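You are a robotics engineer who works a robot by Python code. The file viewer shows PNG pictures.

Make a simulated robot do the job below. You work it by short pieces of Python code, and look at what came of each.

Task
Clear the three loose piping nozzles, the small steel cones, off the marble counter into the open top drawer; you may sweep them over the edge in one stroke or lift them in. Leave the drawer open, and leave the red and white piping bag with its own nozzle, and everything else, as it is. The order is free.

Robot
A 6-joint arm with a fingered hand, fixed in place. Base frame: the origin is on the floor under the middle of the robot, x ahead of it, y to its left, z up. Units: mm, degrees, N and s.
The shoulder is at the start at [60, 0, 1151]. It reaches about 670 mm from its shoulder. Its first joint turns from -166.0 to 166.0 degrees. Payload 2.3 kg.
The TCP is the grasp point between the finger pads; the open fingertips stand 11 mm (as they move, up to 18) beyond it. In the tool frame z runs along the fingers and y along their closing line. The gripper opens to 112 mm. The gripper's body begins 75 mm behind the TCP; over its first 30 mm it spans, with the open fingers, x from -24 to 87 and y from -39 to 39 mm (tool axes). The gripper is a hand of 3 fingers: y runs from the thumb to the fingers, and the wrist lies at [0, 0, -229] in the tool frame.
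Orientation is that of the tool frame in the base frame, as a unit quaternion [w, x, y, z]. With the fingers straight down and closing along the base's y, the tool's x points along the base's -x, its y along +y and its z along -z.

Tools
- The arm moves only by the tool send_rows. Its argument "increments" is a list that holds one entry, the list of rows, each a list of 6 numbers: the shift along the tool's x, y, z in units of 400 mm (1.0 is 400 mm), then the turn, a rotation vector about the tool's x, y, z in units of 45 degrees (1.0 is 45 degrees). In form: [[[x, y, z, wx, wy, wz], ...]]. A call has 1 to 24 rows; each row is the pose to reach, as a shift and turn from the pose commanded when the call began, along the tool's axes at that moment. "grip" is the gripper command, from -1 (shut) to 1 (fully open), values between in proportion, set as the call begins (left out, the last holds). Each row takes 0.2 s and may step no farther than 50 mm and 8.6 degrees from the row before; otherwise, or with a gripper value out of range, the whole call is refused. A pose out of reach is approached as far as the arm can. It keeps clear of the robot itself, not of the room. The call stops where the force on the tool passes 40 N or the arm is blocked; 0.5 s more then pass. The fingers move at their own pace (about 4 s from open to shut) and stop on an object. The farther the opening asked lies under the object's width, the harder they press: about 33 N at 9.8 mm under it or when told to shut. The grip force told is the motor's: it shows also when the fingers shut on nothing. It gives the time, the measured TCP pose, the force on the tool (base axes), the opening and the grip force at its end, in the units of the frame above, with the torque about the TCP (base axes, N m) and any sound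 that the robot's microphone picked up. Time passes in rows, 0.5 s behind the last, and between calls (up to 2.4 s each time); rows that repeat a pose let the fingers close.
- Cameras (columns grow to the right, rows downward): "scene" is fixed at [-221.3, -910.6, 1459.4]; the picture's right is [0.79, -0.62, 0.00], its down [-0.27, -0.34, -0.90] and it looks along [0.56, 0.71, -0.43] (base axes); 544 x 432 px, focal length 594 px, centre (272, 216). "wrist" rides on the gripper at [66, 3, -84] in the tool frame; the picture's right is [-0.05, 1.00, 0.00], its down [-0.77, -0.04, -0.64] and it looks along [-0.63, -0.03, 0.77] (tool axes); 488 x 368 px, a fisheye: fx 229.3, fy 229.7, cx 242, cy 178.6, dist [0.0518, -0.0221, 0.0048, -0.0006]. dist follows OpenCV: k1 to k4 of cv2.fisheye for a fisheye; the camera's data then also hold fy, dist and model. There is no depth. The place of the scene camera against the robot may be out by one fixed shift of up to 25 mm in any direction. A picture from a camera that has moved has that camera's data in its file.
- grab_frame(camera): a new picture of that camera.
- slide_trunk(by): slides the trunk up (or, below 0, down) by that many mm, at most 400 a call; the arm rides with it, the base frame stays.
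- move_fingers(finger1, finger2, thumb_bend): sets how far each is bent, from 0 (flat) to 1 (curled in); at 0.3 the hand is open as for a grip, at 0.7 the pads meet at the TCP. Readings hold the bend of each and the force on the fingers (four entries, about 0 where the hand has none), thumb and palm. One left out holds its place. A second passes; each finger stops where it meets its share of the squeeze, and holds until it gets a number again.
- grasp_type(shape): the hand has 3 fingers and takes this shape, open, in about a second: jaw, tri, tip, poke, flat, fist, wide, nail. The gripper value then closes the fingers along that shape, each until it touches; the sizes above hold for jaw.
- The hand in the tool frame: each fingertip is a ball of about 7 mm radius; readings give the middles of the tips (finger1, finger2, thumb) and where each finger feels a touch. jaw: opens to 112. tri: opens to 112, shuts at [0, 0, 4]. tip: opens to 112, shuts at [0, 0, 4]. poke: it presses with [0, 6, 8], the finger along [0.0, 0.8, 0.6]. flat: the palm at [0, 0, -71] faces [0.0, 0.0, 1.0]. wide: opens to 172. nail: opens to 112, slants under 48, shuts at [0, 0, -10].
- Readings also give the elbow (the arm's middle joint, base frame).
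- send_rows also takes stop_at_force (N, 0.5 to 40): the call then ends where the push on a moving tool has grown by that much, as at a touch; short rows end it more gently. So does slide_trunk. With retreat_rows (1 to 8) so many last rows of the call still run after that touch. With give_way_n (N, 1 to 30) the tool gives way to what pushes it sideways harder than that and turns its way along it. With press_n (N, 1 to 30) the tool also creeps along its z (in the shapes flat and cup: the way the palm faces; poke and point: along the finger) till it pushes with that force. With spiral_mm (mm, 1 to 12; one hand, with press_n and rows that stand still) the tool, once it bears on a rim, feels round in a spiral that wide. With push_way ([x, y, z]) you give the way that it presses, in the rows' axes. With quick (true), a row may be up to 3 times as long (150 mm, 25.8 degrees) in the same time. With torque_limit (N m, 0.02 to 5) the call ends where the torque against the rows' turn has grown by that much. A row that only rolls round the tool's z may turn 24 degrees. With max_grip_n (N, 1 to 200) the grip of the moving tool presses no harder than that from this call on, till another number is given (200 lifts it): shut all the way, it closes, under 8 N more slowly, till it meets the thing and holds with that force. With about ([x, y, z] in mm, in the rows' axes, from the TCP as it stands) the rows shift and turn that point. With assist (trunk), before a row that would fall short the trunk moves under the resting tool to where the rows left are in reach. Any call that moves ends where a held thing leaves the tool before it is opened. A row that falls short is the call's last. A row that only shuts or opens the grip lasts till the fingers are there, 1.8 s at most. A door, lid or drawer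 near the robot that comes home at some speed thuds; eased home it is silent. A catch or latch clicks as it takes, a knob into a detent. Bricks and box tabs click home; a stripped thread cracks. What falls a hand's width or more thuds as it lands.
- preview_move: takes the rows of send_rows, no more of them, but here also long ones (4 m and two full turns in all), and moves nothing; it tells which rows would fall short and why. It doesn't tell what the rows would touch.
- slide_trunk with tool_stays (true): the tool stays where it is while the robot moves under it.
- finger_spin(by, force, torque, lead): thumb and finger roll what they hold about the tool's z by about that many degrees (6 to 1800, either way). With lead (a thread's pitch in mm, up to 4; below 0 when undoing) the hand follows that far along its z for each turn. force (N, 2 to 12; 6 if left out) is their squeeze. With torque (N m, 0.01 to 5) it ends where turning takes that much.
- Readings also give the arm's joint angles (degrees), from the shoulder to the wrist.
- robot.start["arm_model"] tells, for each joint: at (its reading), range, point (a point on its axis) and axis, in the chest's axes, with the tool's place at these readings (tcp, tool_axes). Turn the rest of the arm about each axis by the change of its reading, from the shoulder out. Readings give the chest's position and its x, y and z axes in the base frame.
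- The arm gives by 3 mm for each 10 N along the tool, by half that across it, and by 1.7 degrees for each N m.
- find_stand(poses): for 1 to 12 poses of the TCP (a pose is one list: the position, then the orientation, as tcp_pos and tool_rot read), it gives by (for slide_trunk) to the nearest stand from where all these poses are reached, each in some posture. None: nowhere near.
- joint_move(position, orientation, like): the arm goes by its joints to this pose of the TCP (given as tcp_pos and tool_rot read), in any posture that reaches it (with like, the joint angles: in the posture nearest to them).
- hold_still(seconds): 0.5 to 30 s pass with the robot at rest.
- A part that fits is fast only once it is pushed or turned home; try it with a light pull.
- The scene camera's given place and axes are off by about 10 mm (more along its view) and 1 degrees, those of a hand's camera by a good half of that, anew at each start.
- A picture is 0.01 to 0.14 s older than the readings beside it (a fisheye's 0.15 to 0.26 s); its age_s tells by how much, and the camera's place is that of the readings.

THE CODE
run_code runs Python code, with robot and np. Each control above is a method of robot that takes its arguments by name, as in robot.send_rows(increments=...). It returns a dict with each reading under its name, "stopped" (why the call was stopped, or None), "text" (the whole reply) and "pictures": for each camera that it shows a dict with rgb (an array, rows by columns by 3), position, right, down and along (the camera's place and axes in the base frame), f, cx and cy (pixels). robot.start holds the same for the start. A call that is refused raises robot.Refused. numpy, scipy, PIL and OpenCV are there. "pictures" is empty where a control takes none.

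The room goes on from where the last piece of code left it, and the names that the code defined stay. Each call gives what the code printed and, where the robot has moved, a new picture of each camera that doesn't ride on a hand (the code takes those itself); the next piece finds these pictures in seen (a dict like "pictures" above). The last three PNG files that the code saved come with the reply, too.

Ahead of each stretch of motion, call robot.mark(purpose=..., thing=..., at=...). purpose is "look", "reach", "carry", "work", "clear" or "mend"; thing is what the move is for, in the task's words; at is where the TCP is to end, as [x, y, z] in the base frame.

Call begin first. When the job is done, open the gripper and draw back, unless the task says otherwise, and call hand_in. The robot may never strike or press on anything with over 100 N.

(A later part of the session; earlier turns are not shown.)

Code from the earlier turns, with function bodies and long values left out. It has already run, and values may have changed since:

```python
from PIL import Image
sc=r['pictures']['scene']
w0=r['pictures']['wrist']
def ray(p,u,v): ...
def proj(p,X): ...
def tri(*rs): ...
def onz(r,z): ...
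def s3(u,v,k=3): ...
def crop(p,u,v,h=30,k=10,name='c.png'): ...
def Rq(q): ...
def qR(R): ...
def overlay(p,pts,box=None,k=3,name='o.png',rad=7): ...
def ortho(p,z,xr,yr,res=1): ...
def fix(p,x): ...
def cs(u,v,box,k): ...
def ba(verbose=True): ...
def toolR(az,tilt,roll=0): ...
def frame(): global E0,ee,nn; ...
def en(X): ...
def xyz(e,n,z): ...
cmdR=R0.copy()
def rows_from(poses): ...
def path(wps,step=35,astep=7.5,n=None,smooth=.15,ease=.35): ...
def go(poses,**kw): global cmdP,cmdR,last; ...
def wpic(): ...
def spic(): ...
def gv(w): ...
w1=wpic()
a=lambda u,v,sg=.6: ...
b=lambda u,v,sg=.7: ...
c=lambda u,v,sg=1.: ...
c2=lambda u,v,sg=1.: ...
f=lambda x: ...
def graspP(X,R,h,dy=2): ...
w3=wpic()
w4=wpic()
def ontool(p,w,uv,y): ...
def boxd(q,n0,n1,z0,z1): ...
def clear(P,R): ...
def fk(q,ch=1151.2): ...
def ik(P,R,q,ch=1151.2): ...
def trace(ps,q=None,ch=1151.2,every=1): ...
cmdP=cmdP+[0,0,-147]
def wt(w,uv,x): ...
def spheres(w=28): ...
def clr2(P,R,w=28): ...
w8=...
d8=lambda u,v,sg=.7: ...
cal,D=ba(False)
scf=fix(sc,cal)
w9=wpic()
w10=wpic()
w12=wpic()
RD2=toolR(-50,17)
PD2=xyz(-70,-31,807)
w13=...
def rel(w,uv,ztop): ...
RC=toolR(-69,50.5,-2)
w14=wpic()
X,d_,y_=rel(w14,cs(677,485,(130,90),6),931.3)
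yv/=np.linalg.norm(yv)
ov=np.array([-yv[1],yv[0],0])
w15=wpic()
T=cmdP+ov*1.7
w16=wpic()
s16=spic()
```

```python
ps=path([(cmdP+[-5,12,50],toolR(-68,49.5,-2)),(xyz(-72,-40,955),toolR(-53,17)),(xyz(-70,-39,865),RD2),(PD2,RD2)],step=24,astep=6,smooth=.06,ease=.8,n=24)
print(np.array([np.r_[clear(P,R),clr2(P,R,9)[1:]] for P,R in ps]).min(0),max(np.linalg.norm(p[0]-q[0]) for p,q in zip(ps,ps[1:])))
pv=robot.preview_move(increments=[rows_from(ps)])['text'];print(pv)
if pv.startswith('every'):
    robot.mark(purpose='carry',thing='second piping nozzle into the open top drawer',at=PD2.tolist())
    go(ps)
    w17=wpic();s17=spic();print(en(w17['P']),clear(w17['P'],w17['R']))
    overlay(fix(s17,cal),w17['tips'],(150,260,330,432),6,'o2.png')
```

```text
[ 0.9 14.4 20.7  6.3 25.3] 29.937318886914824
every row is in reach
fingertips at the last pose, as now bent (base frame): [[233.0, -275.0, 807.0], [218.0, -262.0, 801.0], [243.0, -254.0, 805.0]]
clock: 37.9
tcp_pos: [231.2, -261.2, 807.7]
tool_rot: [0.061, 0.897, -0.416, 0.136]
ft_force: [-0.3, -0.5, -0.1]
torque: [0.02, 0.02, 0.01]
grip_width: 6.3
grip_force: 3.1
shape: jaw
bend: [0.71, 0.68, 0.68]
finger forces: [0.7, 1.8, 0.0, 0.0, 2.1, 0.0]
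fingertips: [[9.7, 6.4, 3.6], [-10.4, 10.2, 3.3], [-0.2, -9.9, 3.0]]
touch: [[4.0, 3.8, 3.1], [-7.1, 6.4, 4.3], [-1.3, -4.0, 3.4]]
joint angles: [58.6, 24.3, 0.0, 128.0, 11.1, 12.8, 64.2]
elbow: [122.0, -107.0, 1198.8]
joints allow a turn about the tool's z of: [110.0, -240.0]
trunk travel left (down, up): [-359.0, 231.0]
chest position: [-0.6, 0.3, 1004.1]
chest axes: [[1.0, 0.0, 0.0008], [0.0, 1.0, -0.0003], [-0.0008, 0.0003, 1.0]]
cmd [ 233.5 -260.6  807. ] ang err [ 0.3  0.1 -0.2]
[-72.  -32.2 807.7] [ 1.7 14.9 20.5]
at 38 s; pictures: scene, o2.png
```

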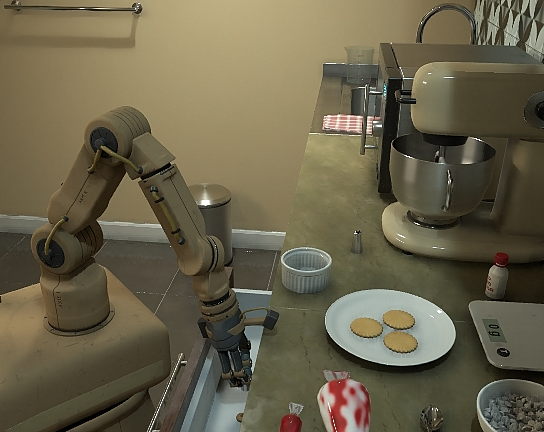

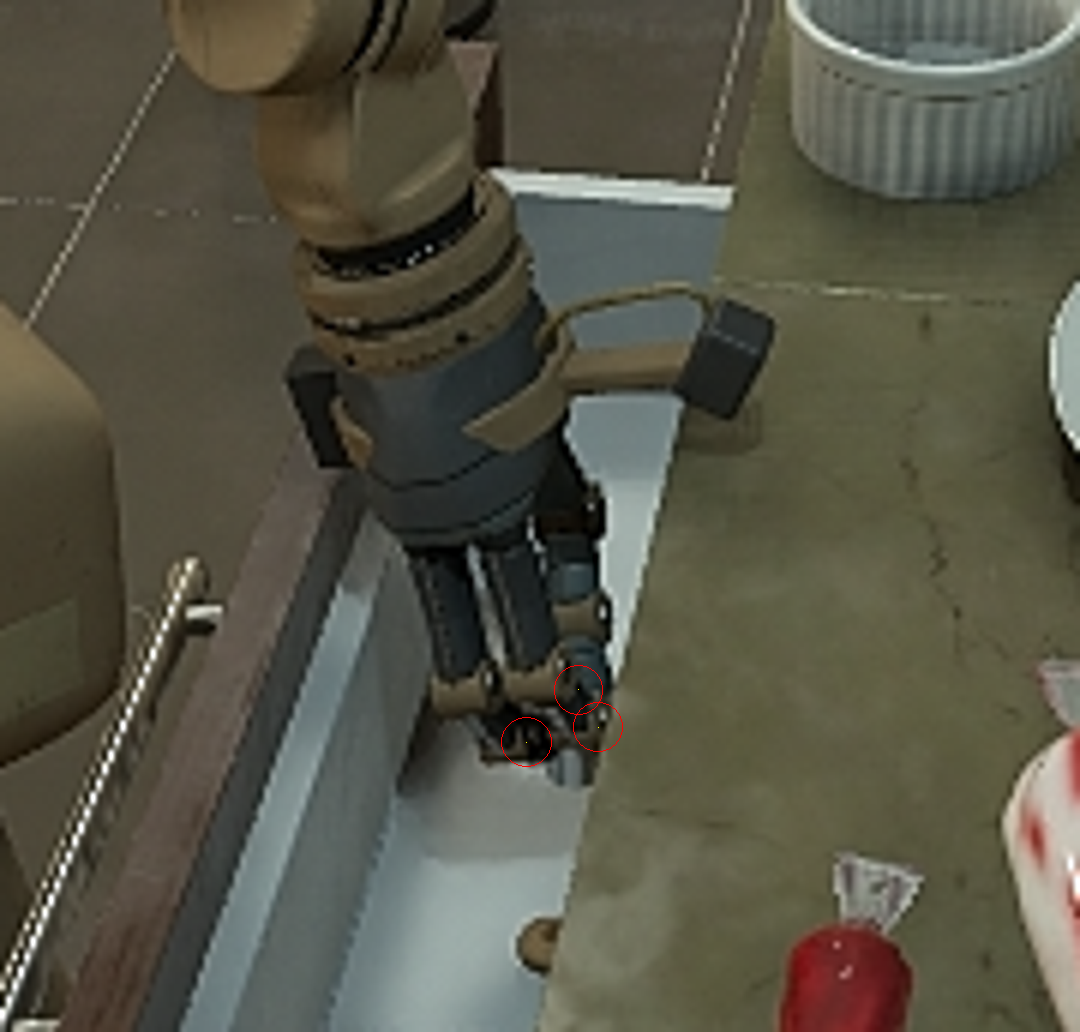

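```python
PU=xyz(-45,-38,965)
ps=[(cmdP,cmdR)]*3+path([(xyz(-68,-38,900),RD2),(PU,toolR(-46,17))],step=30,smooth=.15,ease=.6)
pv=robot.preview_move(increments=[rows_from(ps)])['text'];print(pv)
if pv.startswith('every'):
    robot.mark(purpose='clear',thing='second piping nozzle in the open top drawer',at=PU.tolist())
    go(ps,grip=gv(38))
    w18=wpic();s18=spic()
    overlay(fix(w18,cal),[],None,3,'o1.png',rad=2)
w0f=fix(w0,cal)
print('bowl rim centre',tri(ray(scf,*s3(1330,445)),ray(w0f,*s3(791,990))))
X=tri(ray(scf,*s3(1330,445)),ray(w0f,*s3(791,990)))[0];print('r',np.linalg.norm(onz(ray(scf,*s3(1172,445)),X[2])-X),en(X))
o,d=ray(scf,*s3(1235,300));t=((X-o)@ee)/(d@ee);print('head front',o+t*d);o,d=ray(scf,*s3(1270,402));t=((X-o)@ee)/(d@ee);print('head low',o+t*d)
print('base',[onz(ray(scf,*s3(*p)),925) for p in[(1145,665),(1170,720),(1230,750)]])
```

```text
every row is in reach
fingertips at the last pose, as now bent (base frame): [[249.0, -251.0, 965.0], [233.0, -240.0, 959.0], [253.0, -232.0, 963.0]]
clock: 42.2
tcp_pos: [243.0, -238.7, 964.3]
tool_rot: [0.057, 0.91, -0.386, 0.139]
ft_force: [-0.6, -0.3, -0.2]
torque: [-0.01, 0.02, -0.01]
grip_width: 37.0
grip_force: 0.2
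shape: jaw
bend: [0.57, 0.57, 0.57]
finger forces: [0.0, 0.0, 0.1, 0.0, 0.0, 0.1]
fingertips: [[10.9, 25.4, 3.8], [-10.1, 26.1, 4.6], [0.0, -26.0, 3.6]]
joint angles: [54.1, -0.5, 0.0, 112.1, -12.9, 60.1, 64.0]
elbow: [76.6, -23.2, 1232.0]
joints allow a turn about the tool's z of: [100.0, -230.0]
trunk travel left (down, up): [-359.0, 231.0]
chest position: [-0.3, -0.9, 1004.1]
chest axes: [[1.0, 0.0, 0.0009], [0.0, 1.0, -0.0006], [-0.0009, 0.0006, 1.0]]
cmd [ 246.3 -238.1  965. ] ang err [0.2 0.3 0. ]
bowl rim centre (array([ 753.1, -217. , 1088.6]), [np.float64(0.5057553726616164), np.float64(0.5057553726616767)])
r 106.23856943139702 [ 330.4  303.2 1088.6]
head front [ 702.3 -165.6 1182.4]
head low [ 723.4 -186.9 1115.5]
base [array([ 667.2, -150.6,  925. ]), array([ 617.2, -218.4,  925. ]), array([ 616.3, -269.9,  925. ])]
at 42 s; pictures: scene, o1.png
```

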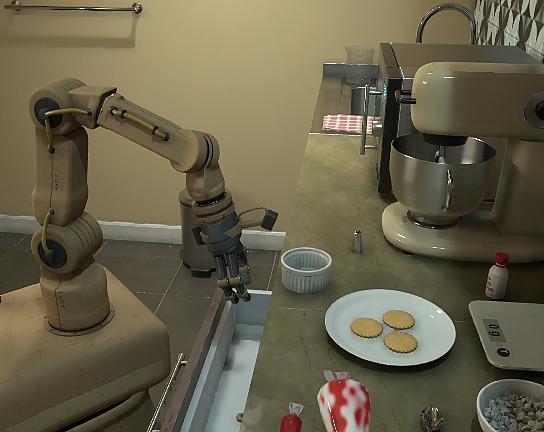

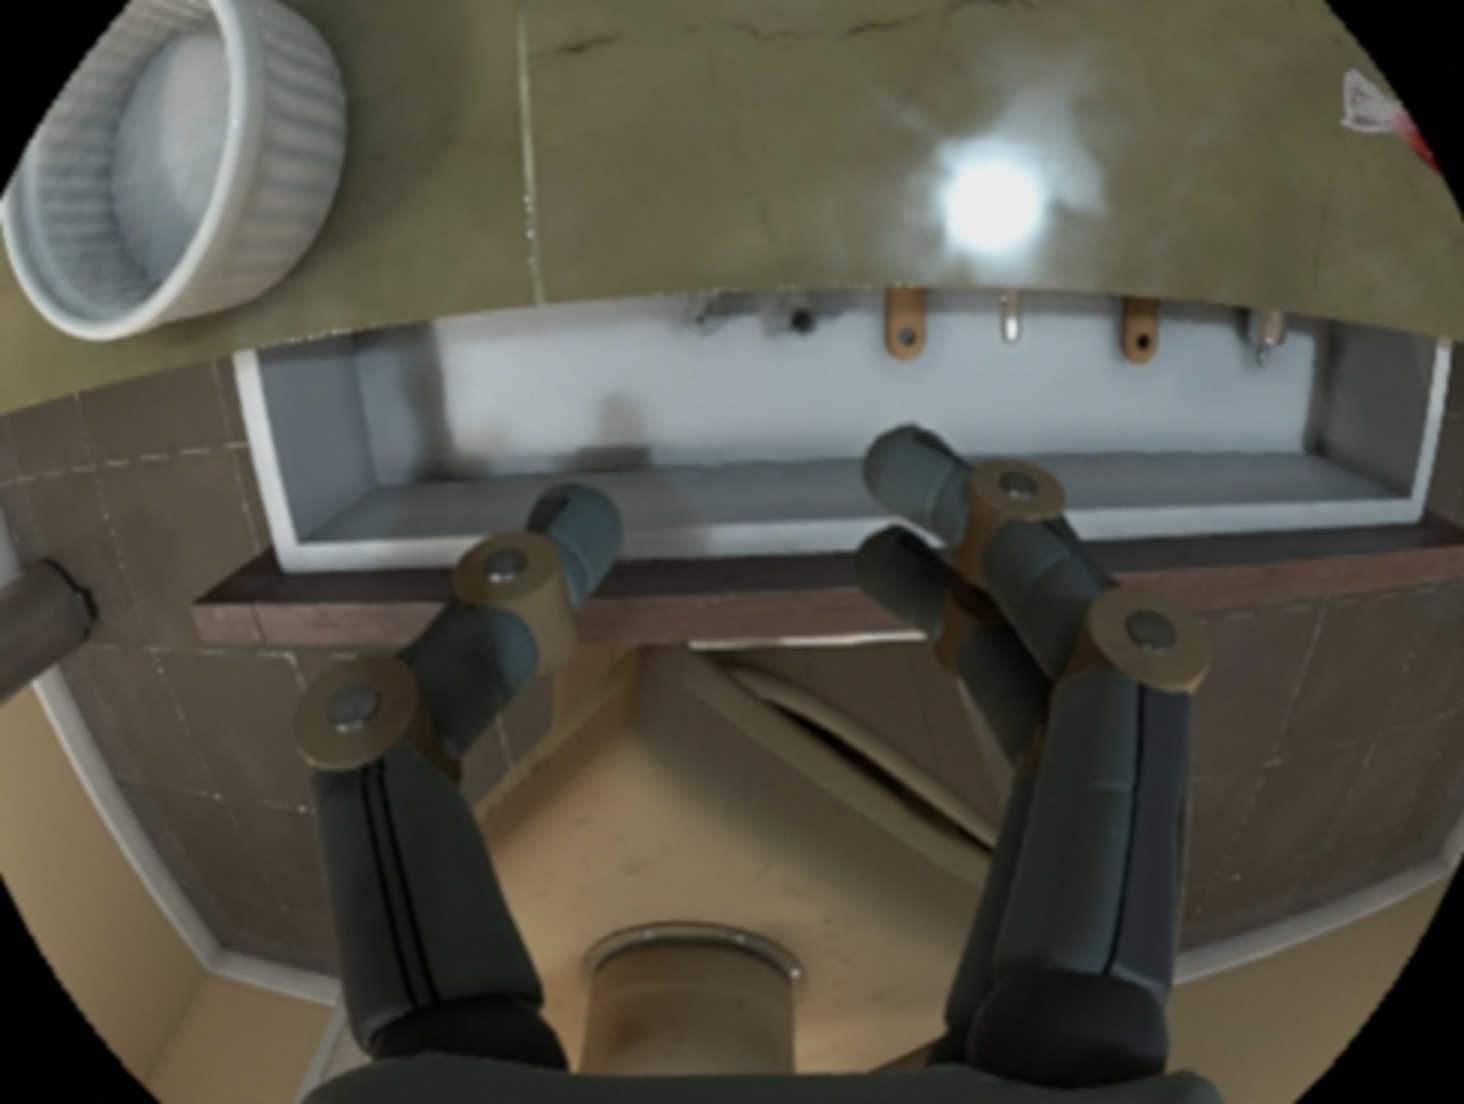

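```python
B=D['Bbase'];RB=toolR(-20,32);PB=graspP(B,RB,16,1)
PH=PB+[-5,2,28]
ps=path([((385,-207,1005),toolR(-32,24)),(PB+[-32,6,72],toolR(-21,32)),(PH,RB)],step=28,astep=6,smooth=.1,ease=.7)
print(len(ps));trace(ps,ch=1004,every=2)
pv=robot.preview_move(increments=[rows_from(ps+[(PB,RB)])])['text'];print(pv)
if pv.startswith('every'):
    robot.mark(purpose='reach',thing='third piping nozzle, in front of the mixer',at=PB.tolist())
    go(ps)
    w19=wpic();s19=spic()
    overlay(fix(w19,cal),[B,D['Btip']],None,3,'o1.png',rad=12)
    overlay(fix(s19,cal),w19['tips'],(290,160,420,290),8,'o2.png')
```

```text
18
1 [ 253.6 -236.4  967.1] [ 52.2  -0.3   0.  111.1 -13.6  60.6  65.4] 0.0
3 [ 278.3 -230.9  974.2] [ 47.8   1.2   0.  107.9 -14.2  61.2  67.4] 0.0
5 [ 315.  -222.7  984.8] [ 41.9   4.2   0.  102.1 -15.3  62.3  69.7] 0.0
7 [ 360.7 -212.4  997.6] [ 35.5   9.2   0.   93.2 -16.7  64.1  71.3] 0.0
9 [ 411.9 -200.5 1002.4] [ 29.5  16.2   0.   83.5 -17.5  64.2  73.1] 0.0
11 [ 463.9 -187.9  998. ] [ 24.6  24.8   0.   73.2 -17.7  62.9  74.8] 0.0
13 [ 510.2 -177.1  992.3] [ 21.1  34.1   0.   60.5 -18.2  63.9  74.6] 0.0
15 [ 539.8 -173.7  974.8] [ 19.5  42.3   0.   51.3 -18.1  63.8  74.2] 0.0
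17 [ 554.6 -174.9  954.5] [ 19.2  48.    0.   46.3 -17.6  62.8  74.2] 0.0
18 [ 558.7 -175.5  947.9] [ 19.1  49.8   0.   44.7 -17.5  62.6  74.2] 0.0
every row is in reach
fingertips at the last pose, as now bent (base frame): [[564.0, -205.0, 923.0], [548.0, -199.0, 913.0], [574.0, -153.0, 918.0]]
clock: 47.0
tcp_pos: [555.7, -175.9, 949.1]
tool_rot: [0.049, 0.947, -0.166, 0.272]
ft_force: [-0.8, 0.2, -0.3]
torque: [-0.01, -0.01, -0.01]
grip_width: 37.0
grip_force: 0.1
shape: jaw
bend: [0.57, 0.57, 0.57]
finger forces: [0.0, 0.1, 0.0, 0.0, 0.0, 0.0]
fingertips: [[10.9, 25.4, 3.8], [-10.1, 26.1, 4.6], [0.0, -26.0, 3.6]]
joint angles: [19.4, 49.1, 0.0, 45.8, -17.1, 62.0, 73.8]
elbow: [240.2, -64.5, 1130.8]
joints allow a turn about the tool's z of: [100.0, -240.0]
trunk travel left (down, up): [-359.0, 231.0]
chest position: [0.2, 0.1, 1004.1]
chest axes: [[1.0, 0.0, 0.0001], [0.0, 1.0, -0.0007], [-0.0001, 0.0007, 1.0]]
cmd [ 558.7 -175.5  947.9] ang err [-0.1  0.1 -0.1]
at 47 s; pictures: scene, o1.png, o2.png
```

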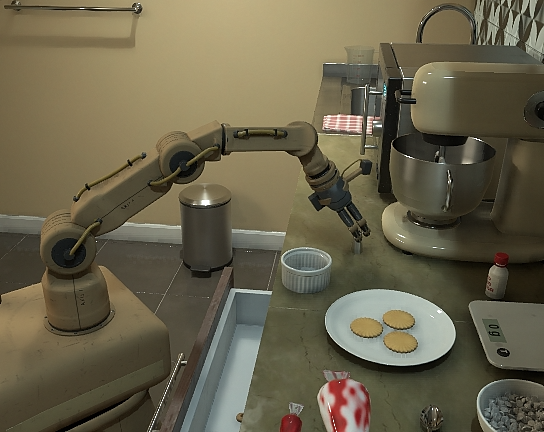

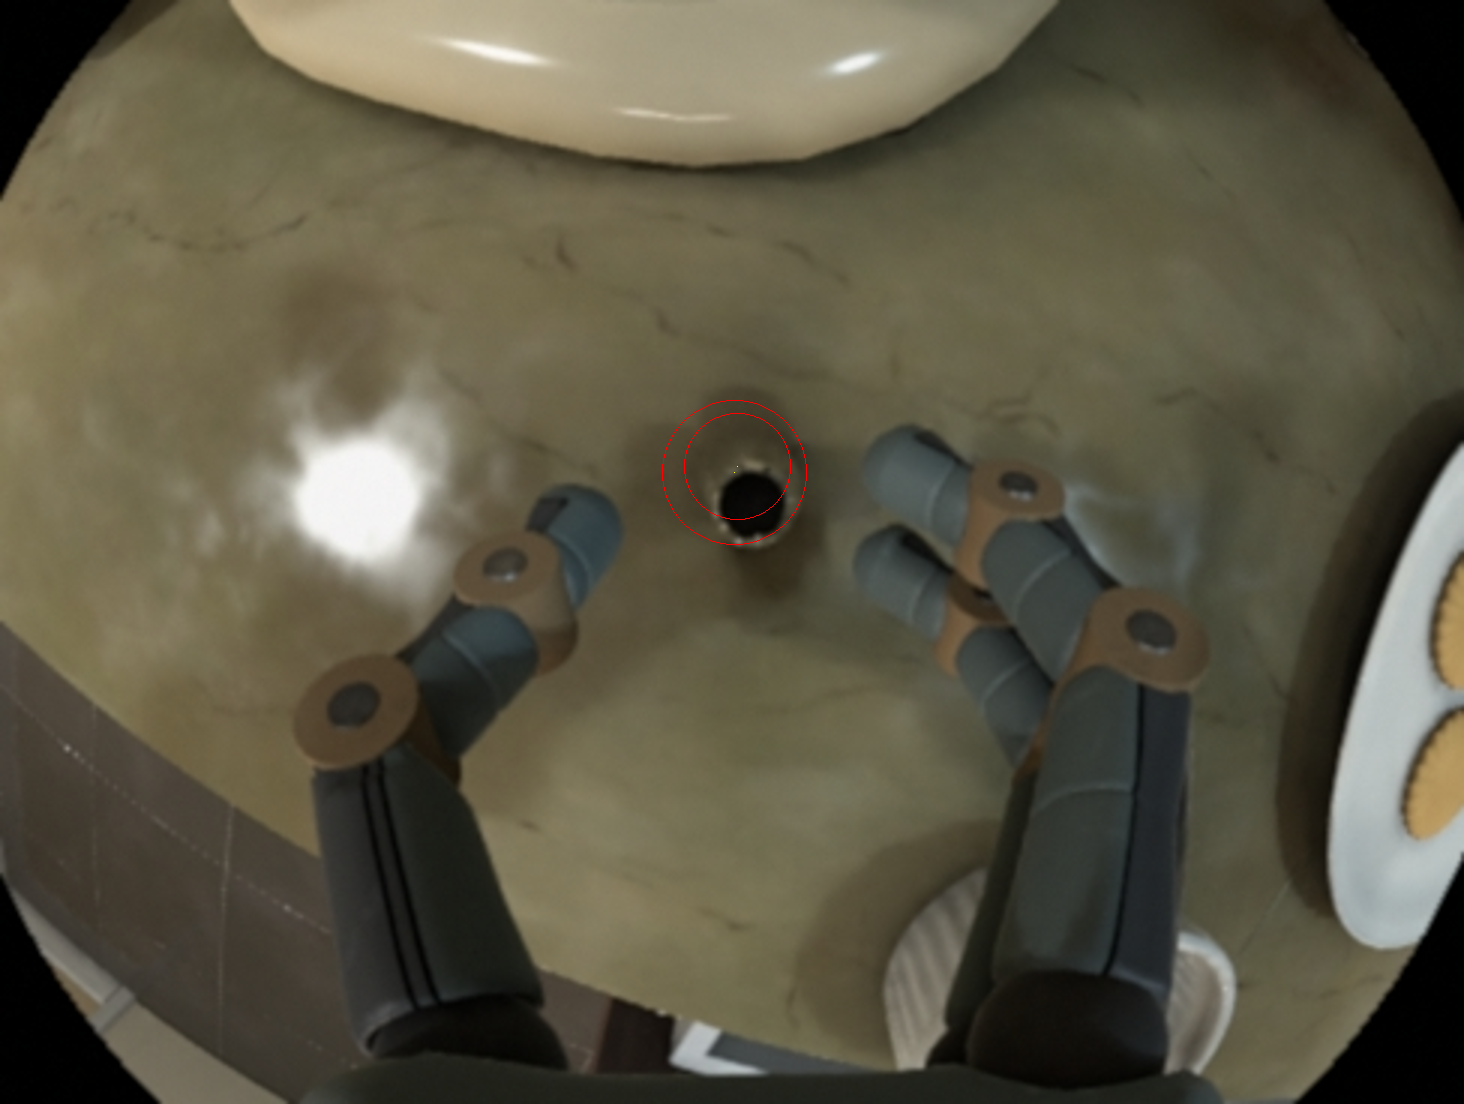

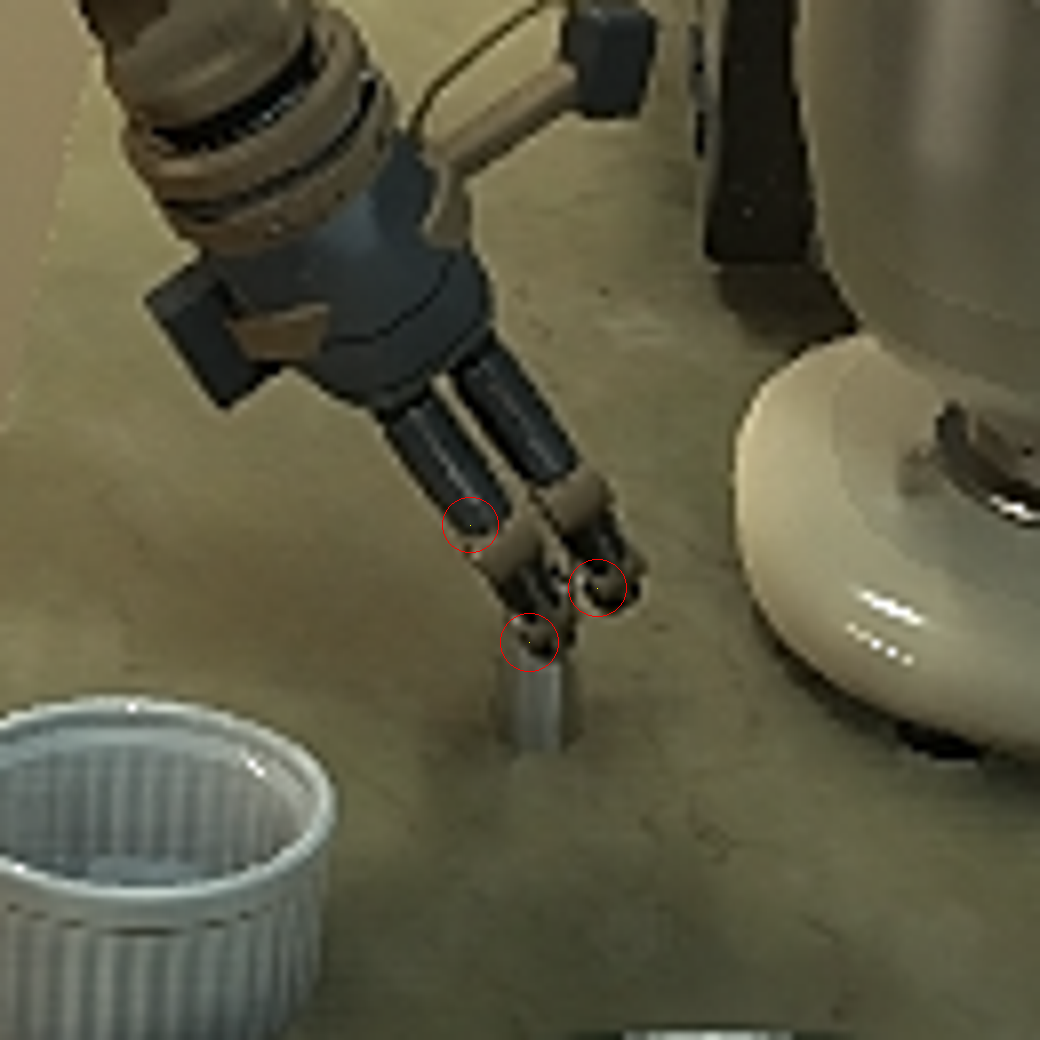

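```python
def relv(w,uv,ztop,mid=s3(740,524)):
    f_=fix(w,cal);c_=w['P']+w['R']@[0,0,4.5];_,dm=ray(f_,*mid);o=c_-dm*111;_,d=ray(f_,*uv);X=onz((o,d),ztop)
    y=w['R'][:,1].copy();y[2]=0;y/=np.linalg.norm(y);ov=np.array([-y[1],y[0],0])
    return X,(X-c_)@ov,(X-c_)@y,ov,y
X,d_,y_,ov,yv=relv(w19,s3(753,504),941);print(X,d_,y_)
T=cmdP+ov*(d_+.8)+yv*(y_-.5)+[0,0,-29.5]
go(path([(T,RB)],n=4,ease=.8))
w20=wpic();s20=spic()
overlay(fix(w20,cal),[],(130,90,370,270),6,'o1.png',rad=9);print(w20['tips'])
```

```text
[ 559.8 -179.8  941. ] 2.8260389723827033 2.236611981021309
clock: 48.2
tcp_pos: [560.7, -178.3, 922.4]
tool_rot: [0.05, 0.946, -0.165, 0.274]
ft_force: [-0.9, -0.3, -0.4]
torque: [0.04, 0.0, -0.01]
grip_width: 37.0
grip_force: 0.2
shape: jaw
bend: [0.57, 0.57, 0.57]
finger forces: [0.1, 0.0, 0.0, 0.1, 0.0, 0.1]
fingertips: [[10.9, 25.4, 3.8], [-10.1, 26.1, 4.6], [0.0, -26.0, 3.6]]
joint angles: [19.5, 51.3, 0.0, 49.0, -15.1, 55.4, 75.8]
elbow: [246.0, -64.5, 1122.4]
joints allow a turn about the tool's z of: [90.0, -240.0]
trunk travel left (down, up): [-359.0, 231.0]
chest position: [0.2, 0.1, 1004.1]
chest axes: [[1.0, 0.0, 0.0001], [0.0, 1.0, -0.0007], [-0.0001, 0.0007, 1.0]]
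cmd [ 561.5 -178.4  918.4] ang err [-0.1  0.3 -0.2]
[array([ 562.6, -206. ,  925.1]), array([ 546.1, -200.8,  913.2]), array([ 571.3, -154.5,  919.2])]
at 48 s; pictures: scene, o1.png
```

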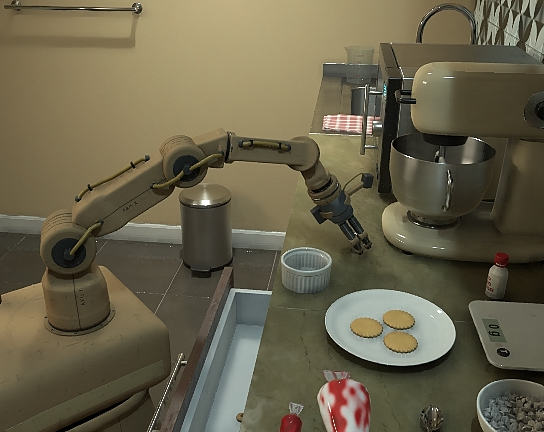

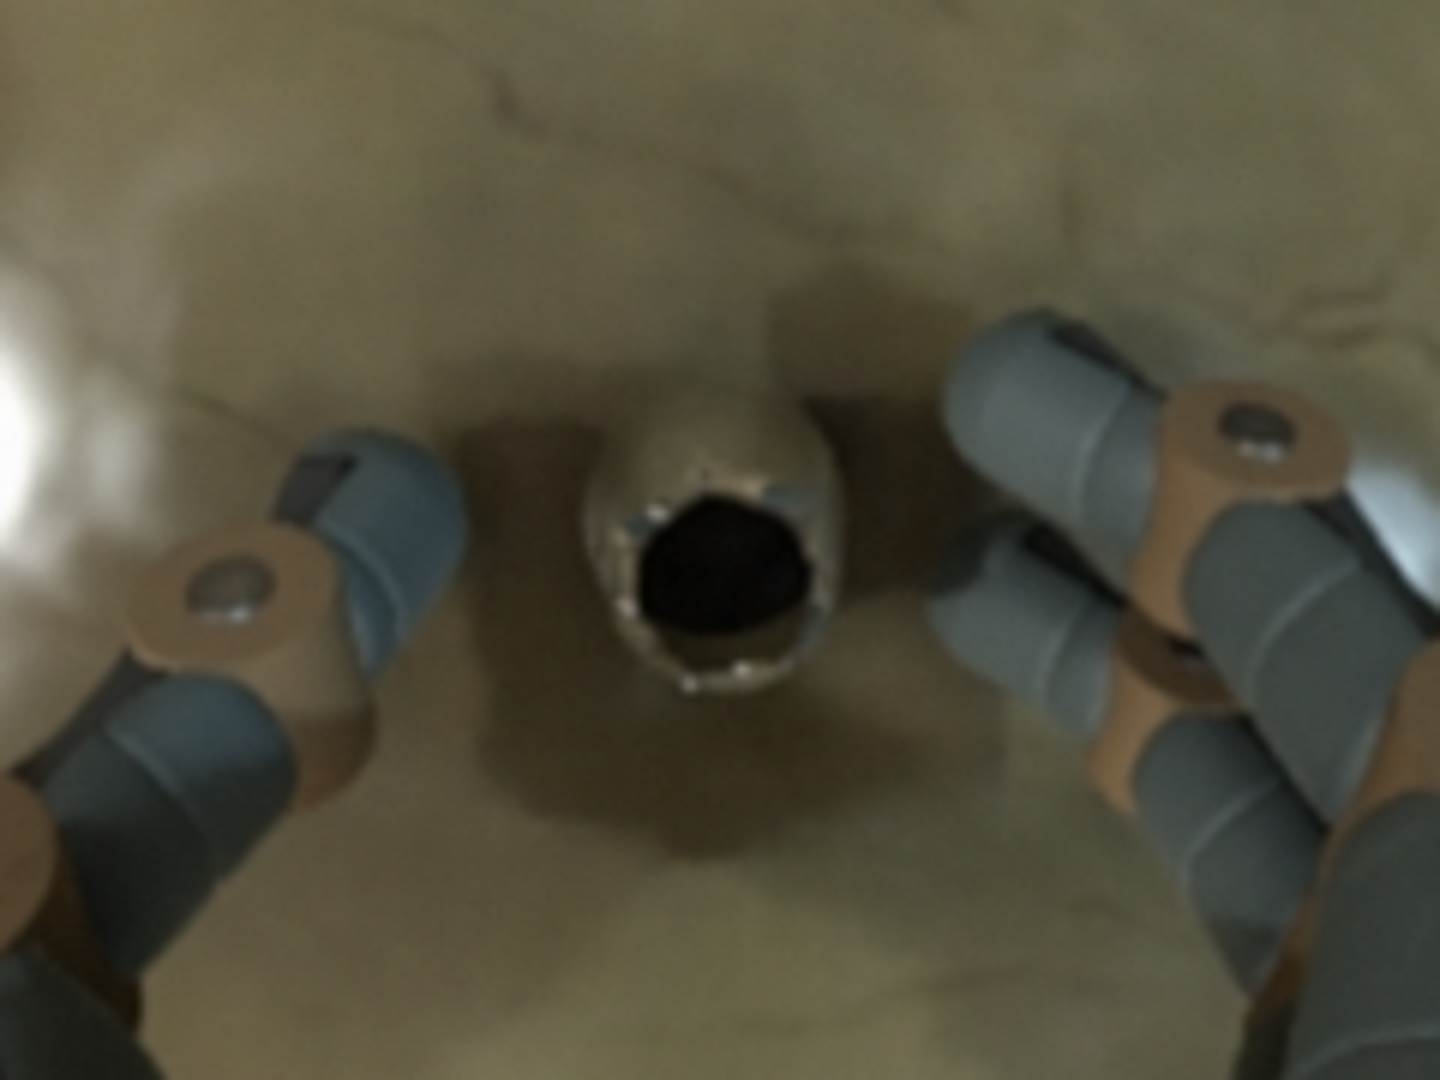

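```python
X,d_,y_,ov,yv=relv(w20,cs(724,580,(130,90),6),941);print(X,d_,y_)
T=cmdP+ov*(d_+.9)+yv*(y_-.3)+[0,0,-1]
go([(T,RB)]*8,grip=-1,max_grip_n=3.5)
w21=wpic()
overlay(w21,[],(130,90,370,270),6,'o1.png',rad=9)
```

```text
[ 560.3 -179.8  941. ] -2.3094314995837357 1.5328755409487804
clock: 49.9
tcp_pos: [559.7, -179.7, 918.9]
tool_rot: [0.05, 0.946, -0.165, 0.274]
ft_force: [0.7, -0.1, 0.3]
mean force: [0.06, 0.02, 0.37]
torque: [-0.01, 0.0, -0.01]
grip_width: 11.3
grip_force: 3.4
shape: jaw
bend: [0.65, 0.64, 0.67]
finger forces: [2.4, 1.7, 0.0, 0.0, 4.2, 0.1]
fingertips: [[9.5, 14.3, 4.0], [-10.0, 15.5, 4.0], [-0.4, -12.2, 3.9]]
touch: [[6.6, 10.1, 4.2], [-7.4, 10.9, 6.4], [-0.9, -6.4, 4.9]]
joint angles: [19.7, 50.7, 0.0, 50.7, -14.6, 54.2, 75.9]
elbow: [245.5, -66.5, 1125.2]
joints allow a turn about the tool's z of: [90.0, -240.0]
trunk travel left (down, up): [-359.0, 231.0]
chest position: [0.1, 0.1, 1004.1]
chest axes: [[1.0, 0.0, 0.0002], [0.0, 1.0, -0.0007], [-0.0002, 0.0007, 1.0]]
cmd [ 559.7 -179.1  917.4] ang err [-0.1  0.3 -0.2]
at 50 s; pictures: scene, o1.png
```

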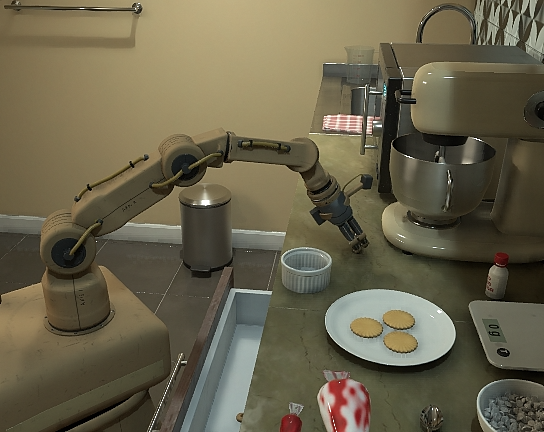

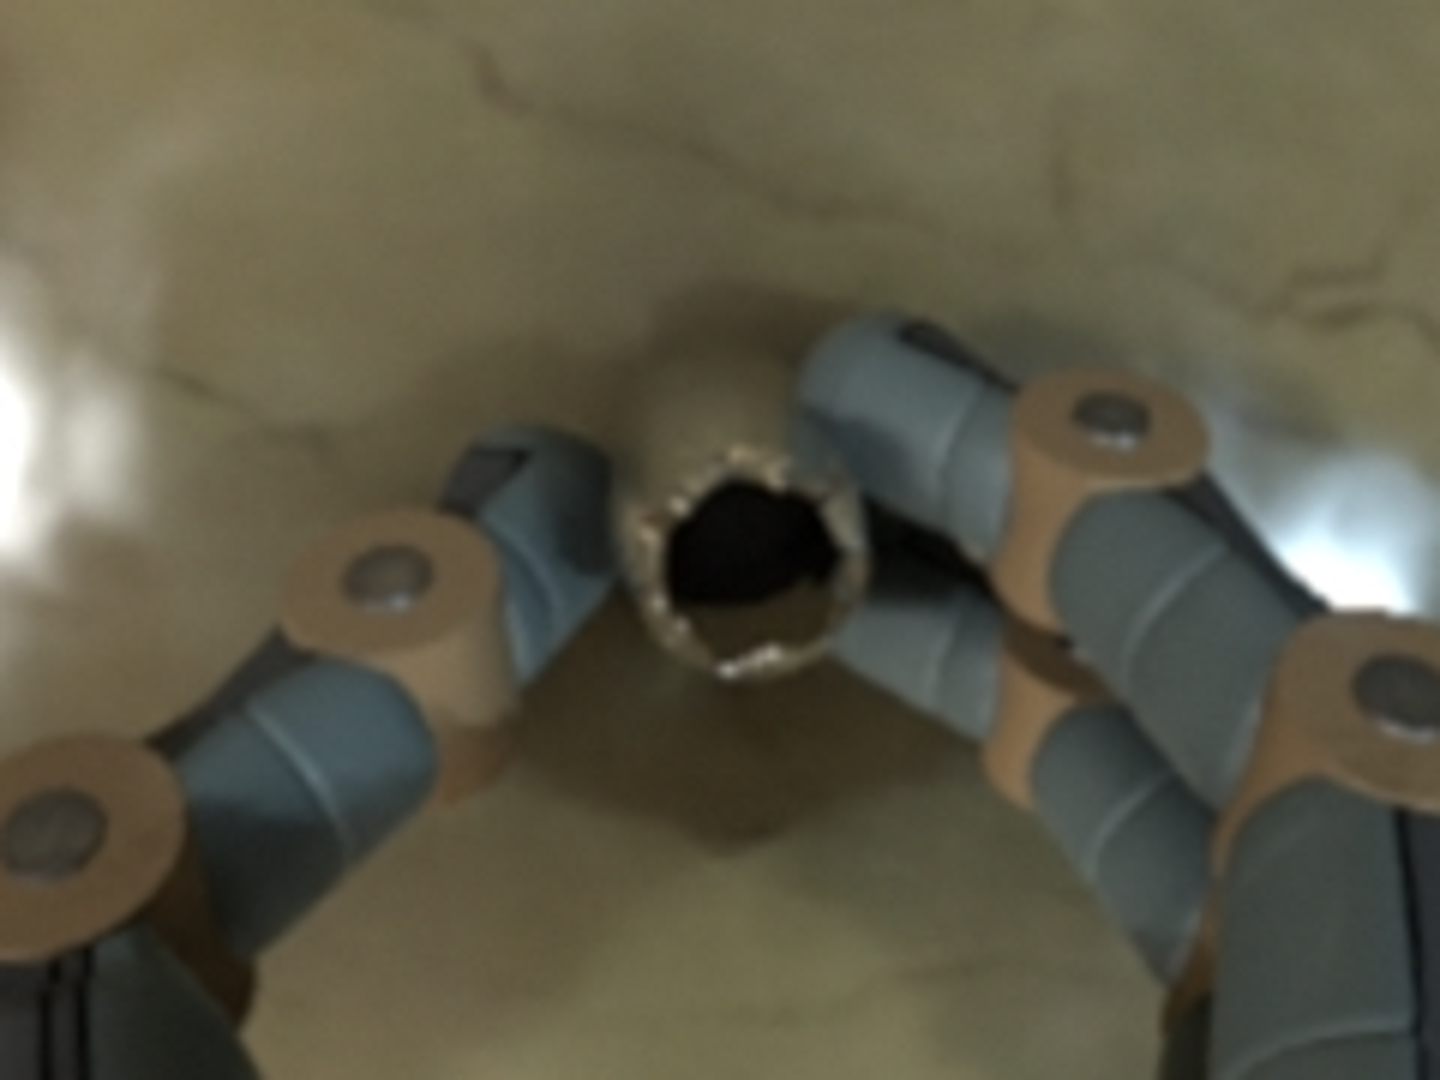

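```python
RD3=toolR(-42,17);PD3=xyz(14,-30,806)
ps=path([(cmdP+[-22,5,72],RB),(xyz(16,-40,988),toolR(-41,17)),(xyz(14,-38,865),RD3),(PD3,RD3)],step=24,astep=6,smooth=.07,ease=.8,n=24)
rc=D['ramekin top']
def clr3(P,R):
    S=np.vstack([spheres(12),[[-8,2,17,13],[78,3,-102,21]]]);X=P+S[:,:3]@R.T
    return (np.hypot(np.maximum(np.linalg.norm(X[:,:2]-rc[:2],axis=1)-47,0),np.maximum(X[:,2]-950,0))-S[:,3]).min()
print(np.array([np.r_[en(P),clear(P,R),clr3(P,R)] for P,R in ps]));trace(ps,ch=1004,every=4)
pv=robot.preview_move(increments=[rows_from(ps)])['text'];print(pv)
if pv.startswith('every') and min(clr3(*p) for p in ps)>10:
    robot.mark(purpose='carry',thing='third piping nozzle into the open top drawer',at=PD3.tolist())
    go(ps)
    w22=wpic();s22=spic();print(en(w22['P']),clear(w22['P'],w22['R']))
    overlay(fix(s22,cal),w22['tips'],(160,240,340,412),6,'o2.png')
```

```text
[[218.5 138.7 923.1   4.  188.9 199.2  46.7]
 [217.  136.4 932.1  13.  192.4 204.   46.6]
 [214.9 133.2 944.3  25.2 197.8 211.1  46.6]
 [212.1 129.  959.2  40.1 205.1 219.5  50. ]
 [206.5 122.5 973.3  54.3 211.5 224.6  54. ]
 [196.7 112.9 984.   65.  214.5 225.9  50.5]
 [181.4  99.4 989.1  70.3 209.3 220.4  41.8]
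 [161.4  82.5 989.1  70.5 198.2 208.   22.1]
 [139.9  64.4 988.9  70.7 185.1 195.3   7.2]
 [117.4  45.5 988.8  70.9 170.5 182.3   6.9]
 [ 94.2  25.9 988.6  71.2 154.8 168.8   6.8]
 [ 70.7   6.1 988.4  71.7 139.7 157.    7.5]
 [ 47.2 -13.7 988.2  76.5 126.6 147.4  27.4]
 [ 27.9 -29.8 982.8  79.  113.2 136.6  48.8]
 [ 17.6 -38.  966.5  64.4  94.8 118.6  55.8]
 [ 15.2 -39.2 941.   40.4  72.7  93.9  51.7]
 [ 14.8 -38.8 914.6  18.7  54.5  69.8  51.2]
 [ 14.4 -38.3 890.4  14.7  45.7  49.8  50.8]
 [ 14.2 -37.1 868.7  13.9  41.9  37.   36.7]
 [ 14.1 -35.5 849.8  17.1  38.3  33.7  25.4]
 [ 14.  -33.8 833.9  20.1  34.1  32.1  20.3]
 [ 14.  -32.1 821.3  15.2  26.   29.3  19.3]
 [ 14.  -30.8 811.9   5.9  19.3  29.7  18.7]
 [ 14.  -30.  806.   -0.1  13.4  27.5  18.3]]
1 [ 558.  -178.7  923.1] [ 19.6  49.9   0.   51.1 -14.8  54.8  76. ] 0.0
5 [ 538.1 -175.5  973.3] [ 20.   42.1   0.   52.1 -17.3  63.3  73.3] 0.0
9 [ 449.9 -181.   988.9] [ 24.4  21.9   0.   79.2 -17.4  60.9  77.1] 0.0
13 [ 329.  -190.6  988.2] [ 34.9   2.8   0.  102.5 -18.2  64.7  75.5] 0.0
17 [ 288.3 -195.5  914.6] [ 40.2   3.3   0.  121.9 -12.   43.9  80.5] 0.0
21 [ 291.3 -199.6  833.9] [ 40.4  17.5   0.  129.3  -6.3  18.7  88.4] 0.0
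24 [ 293.9 -202.3  806. ] [ 40.4  24.1   0.  129.4  -5.4  10.9  91.4] 0.0
every row is in reach
fingertips at the last pose, as now bent (base frame): [[292.0, -220.0, 806.0], [276.0, -209.0, 801.0], [302.0, -194.0, 804.0]]
at 50 s; pictures: scene
```

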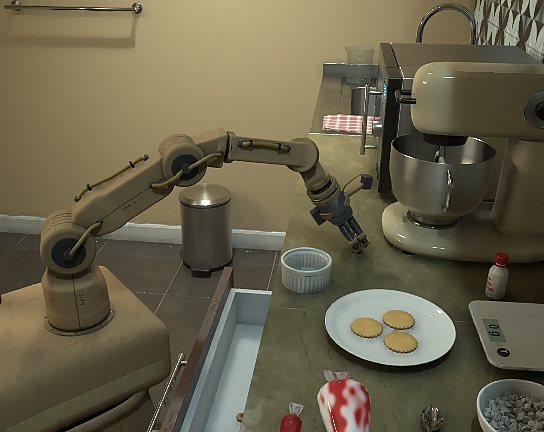

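```python
PD3=xyz(14,-31,807)
ps=path([(cmdP+[-26,6,84],RB),(xyz(16,-41,1000),toolR(-41,17)),(xyz(14,-39,865),RD3),(PD3,RD3)],step=24,astep=6,smooth=.07,ease=.8,n=24)
print(min(clr3(*p) for p in ps))
pv=robot.preview_move(increments=[rows_from(ps)])['text'];print(pv)
if pv.startswith('every') and min(clr3(*p) for p in ps)>10:
    robot.mark(purpose='carry',thing='third piping nozzle into the open top drawer',at=PD3.tolist())
    go(ps)
    w22=wpic();s22=spic();print(en(w22['P']),clear(w22['P'],w22['R']))
    overlay(fix(s22,cal),w22['tips'],(160,240,340,412),6,'o2.png')
```

```text
18.76730243586219
every row is in reach
fingertips at the last pose, as now bent (base frame): [[291.0, -219.0, 807.0], [276.0, -208.0, 802.0], [301.0, -194.0, 805.0]]
clock: 55.1
tcp_pos: [291.0, -201.5, 809.1]
tool_rot: [0.052, 0.924, -0.353, 0.139]
ft_force: [0.0, 0.3, -0.3]
torque: [-0.02, 0.01, -0.03]
grip_width: 10.8
grip_force: 3.4
shape: jaw
bend: [0.65, 0.64, 0.67]
finger forces: [2.5, 1.5, 0.0, 0.0, 3.7, 0.1]
fingertips: [[9.6, 14.4, 5.8], [-9.6, 15.7, 5.9], [-0.1, -13.1, 3.7]]
touch: [[7.1, 10.0, 4.2], [-7.8, 11.2, 6.4], [-0.6, -7.0, 4.8]]
joint angles: [41.0, 23.3, 0.0, 129.7, -3.9, 11.6, 88.7]
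elbow: [149.4, -79.7, 1202.1]
joints allow a turn about the tool's z of: [90.0, -260.0]
trunk travel left (down, up): [-359.0, 231.0]
chest position: [-0.3, -0.1, 1004.1]
chest axes: [[1.0, 0.0, 0.0006], [0.0, 1.0, -0.0005], [-0.0006, 0.0005, 1.0]]
cmd [ 293.2 -201.6  807. ] ang err [ 0.2  0.1 -0.2]
[ 12.5 -32.6 809.1] [ 3.1 16.4 27.4]
at 55 s; pictures: scene, o2.png
```

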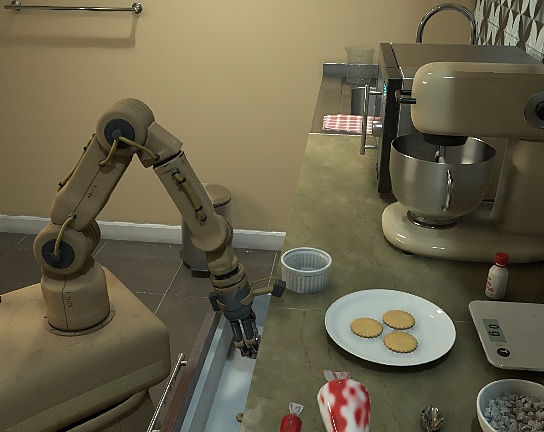

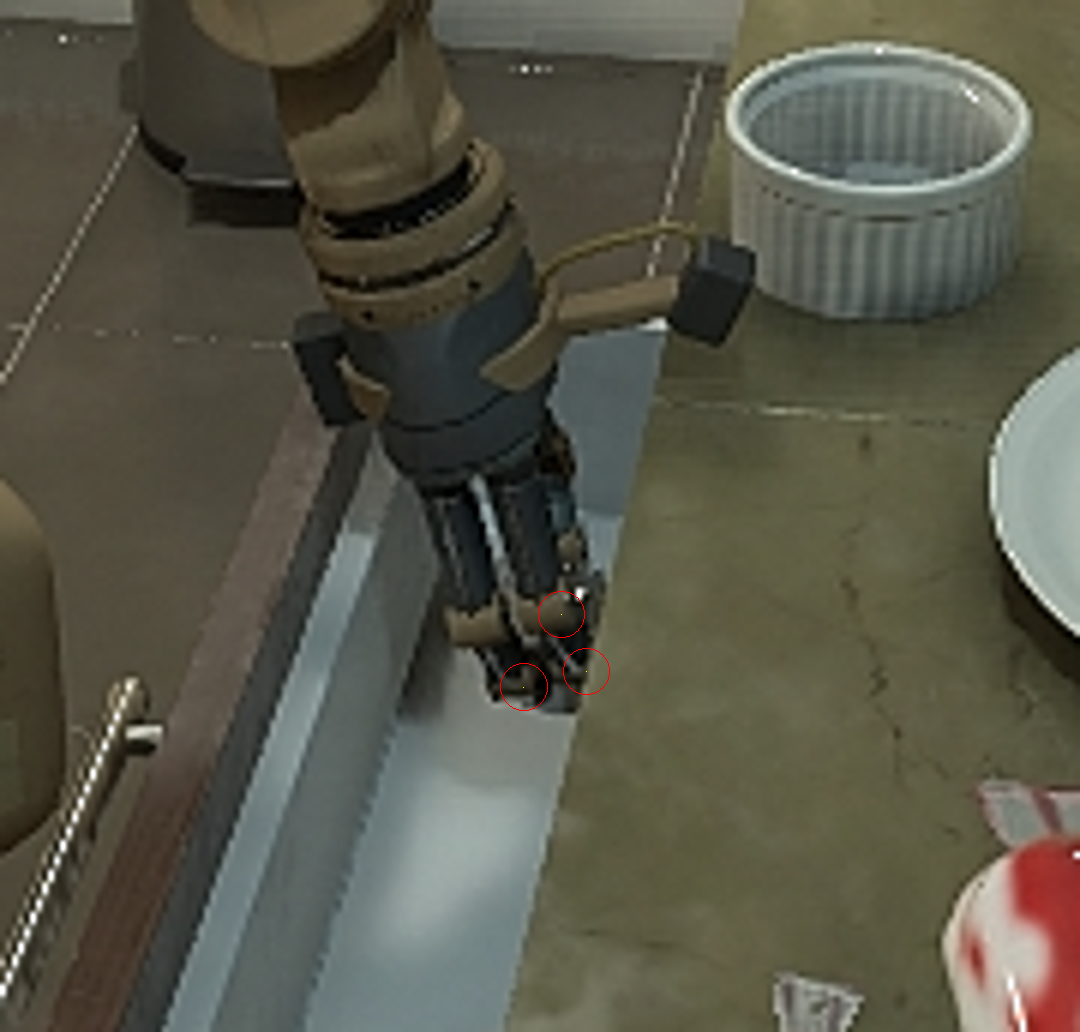

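```python
PU=xyz(0,-62,1025)
ps=[(cmdP,cmdR)]*2+path([(xyz(14,-41,900),toolR(-44,17)),(PU,toolR(-45,17))],n=14,smooth=.12,ease=.5)
print(np.array([clear(*p) for p in ps]).T)
pv=robot.preview_move(increments=[rows_from(ps)])['text'];print(pv)
if pv.startswith('every'):
    robot.mark(purpose='clear',thing='third piping nozzle in the open top drawer',at=PU.tolist())
    go(ps,grip=1)
    w23=wpic();s23=spic()
    overlay(w23,[],None,3,'o1.png')
    overlay(w23,[],(190,70,330,150),10,'o2.png')
    Image.fromarray(np.hstack([sc['rgb'][150:,140:],s23['rgb'][150:,140:]])).resize((1616,564),Image.LANCZOS).save('o3.png')
```

```text
[[  0.9   0.9  10.2  20.7  20.2  18.3  15.7  18.3  24.9  41.   58.9  76.5
   92.6 106.8 118.5 127.6]
 [ 14.4  14.4  23.   30.6  36.8  38.4  40.8  43.6  50.8  63.6  78.9  94.7
  109.7 123.  134.2 143. ]
 [ 27.2  27.2  28.4  30.2  31.4  33.8  39.8  52.7  69.1  86.9 104.9 122.3
  138.2 152.1 163.7 172.7]]
every row is in reach
fingertips at the last pose, as now bent (base frame): [[258.0, -208.0, 1024.0], [244.0, -195.0, 1019.0], [270.0, -182.0, 1023.0]]
clock: 61.2
tcp_pos: [260.3, -190.6, 1027.0]
tool_rot: [0.057, 0.915, -0.375, 0.137]
ft_force: [0.2, 0.7, -0.2]
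torque: [0.04, 0.02, 0.01]
grip_width: 110.7
grip_force: 0.1
shape: jaw
bend: [0.3, 0.3, 0.3]
finger forces: [0.0, 0.0, 0.0, 0.0, 0.1, 0.1]
fingertips: [[10.2, 62.7, 4.7], [-9.5, 63.3, 3.6], [0.0, -62.9, 3.1]]
joint angles: [43.3, -8.0, 0.0, 103.2, -23.2, 80.2, 68.5]
elbow: [59.5, 1.1, 1234.7]
joints allow a turn about the tool's z of: [100.0, -240.0]
trunk travel left (down, up): [-359.0, 231.0]
chest position: [-1.2, 1.1, 1003.7]
chest axes: [[1.0, 0.0, 0.001], [0.0, 1.0, -0.0008], [-0.001, 0.0008, 1.0]]
cmd [ 261.5 -189.4 1025. ] ang err [ 0.   0.1 -0.4]
at 61 s; pictures: scene, o1.png, o2.png, o3.png
```

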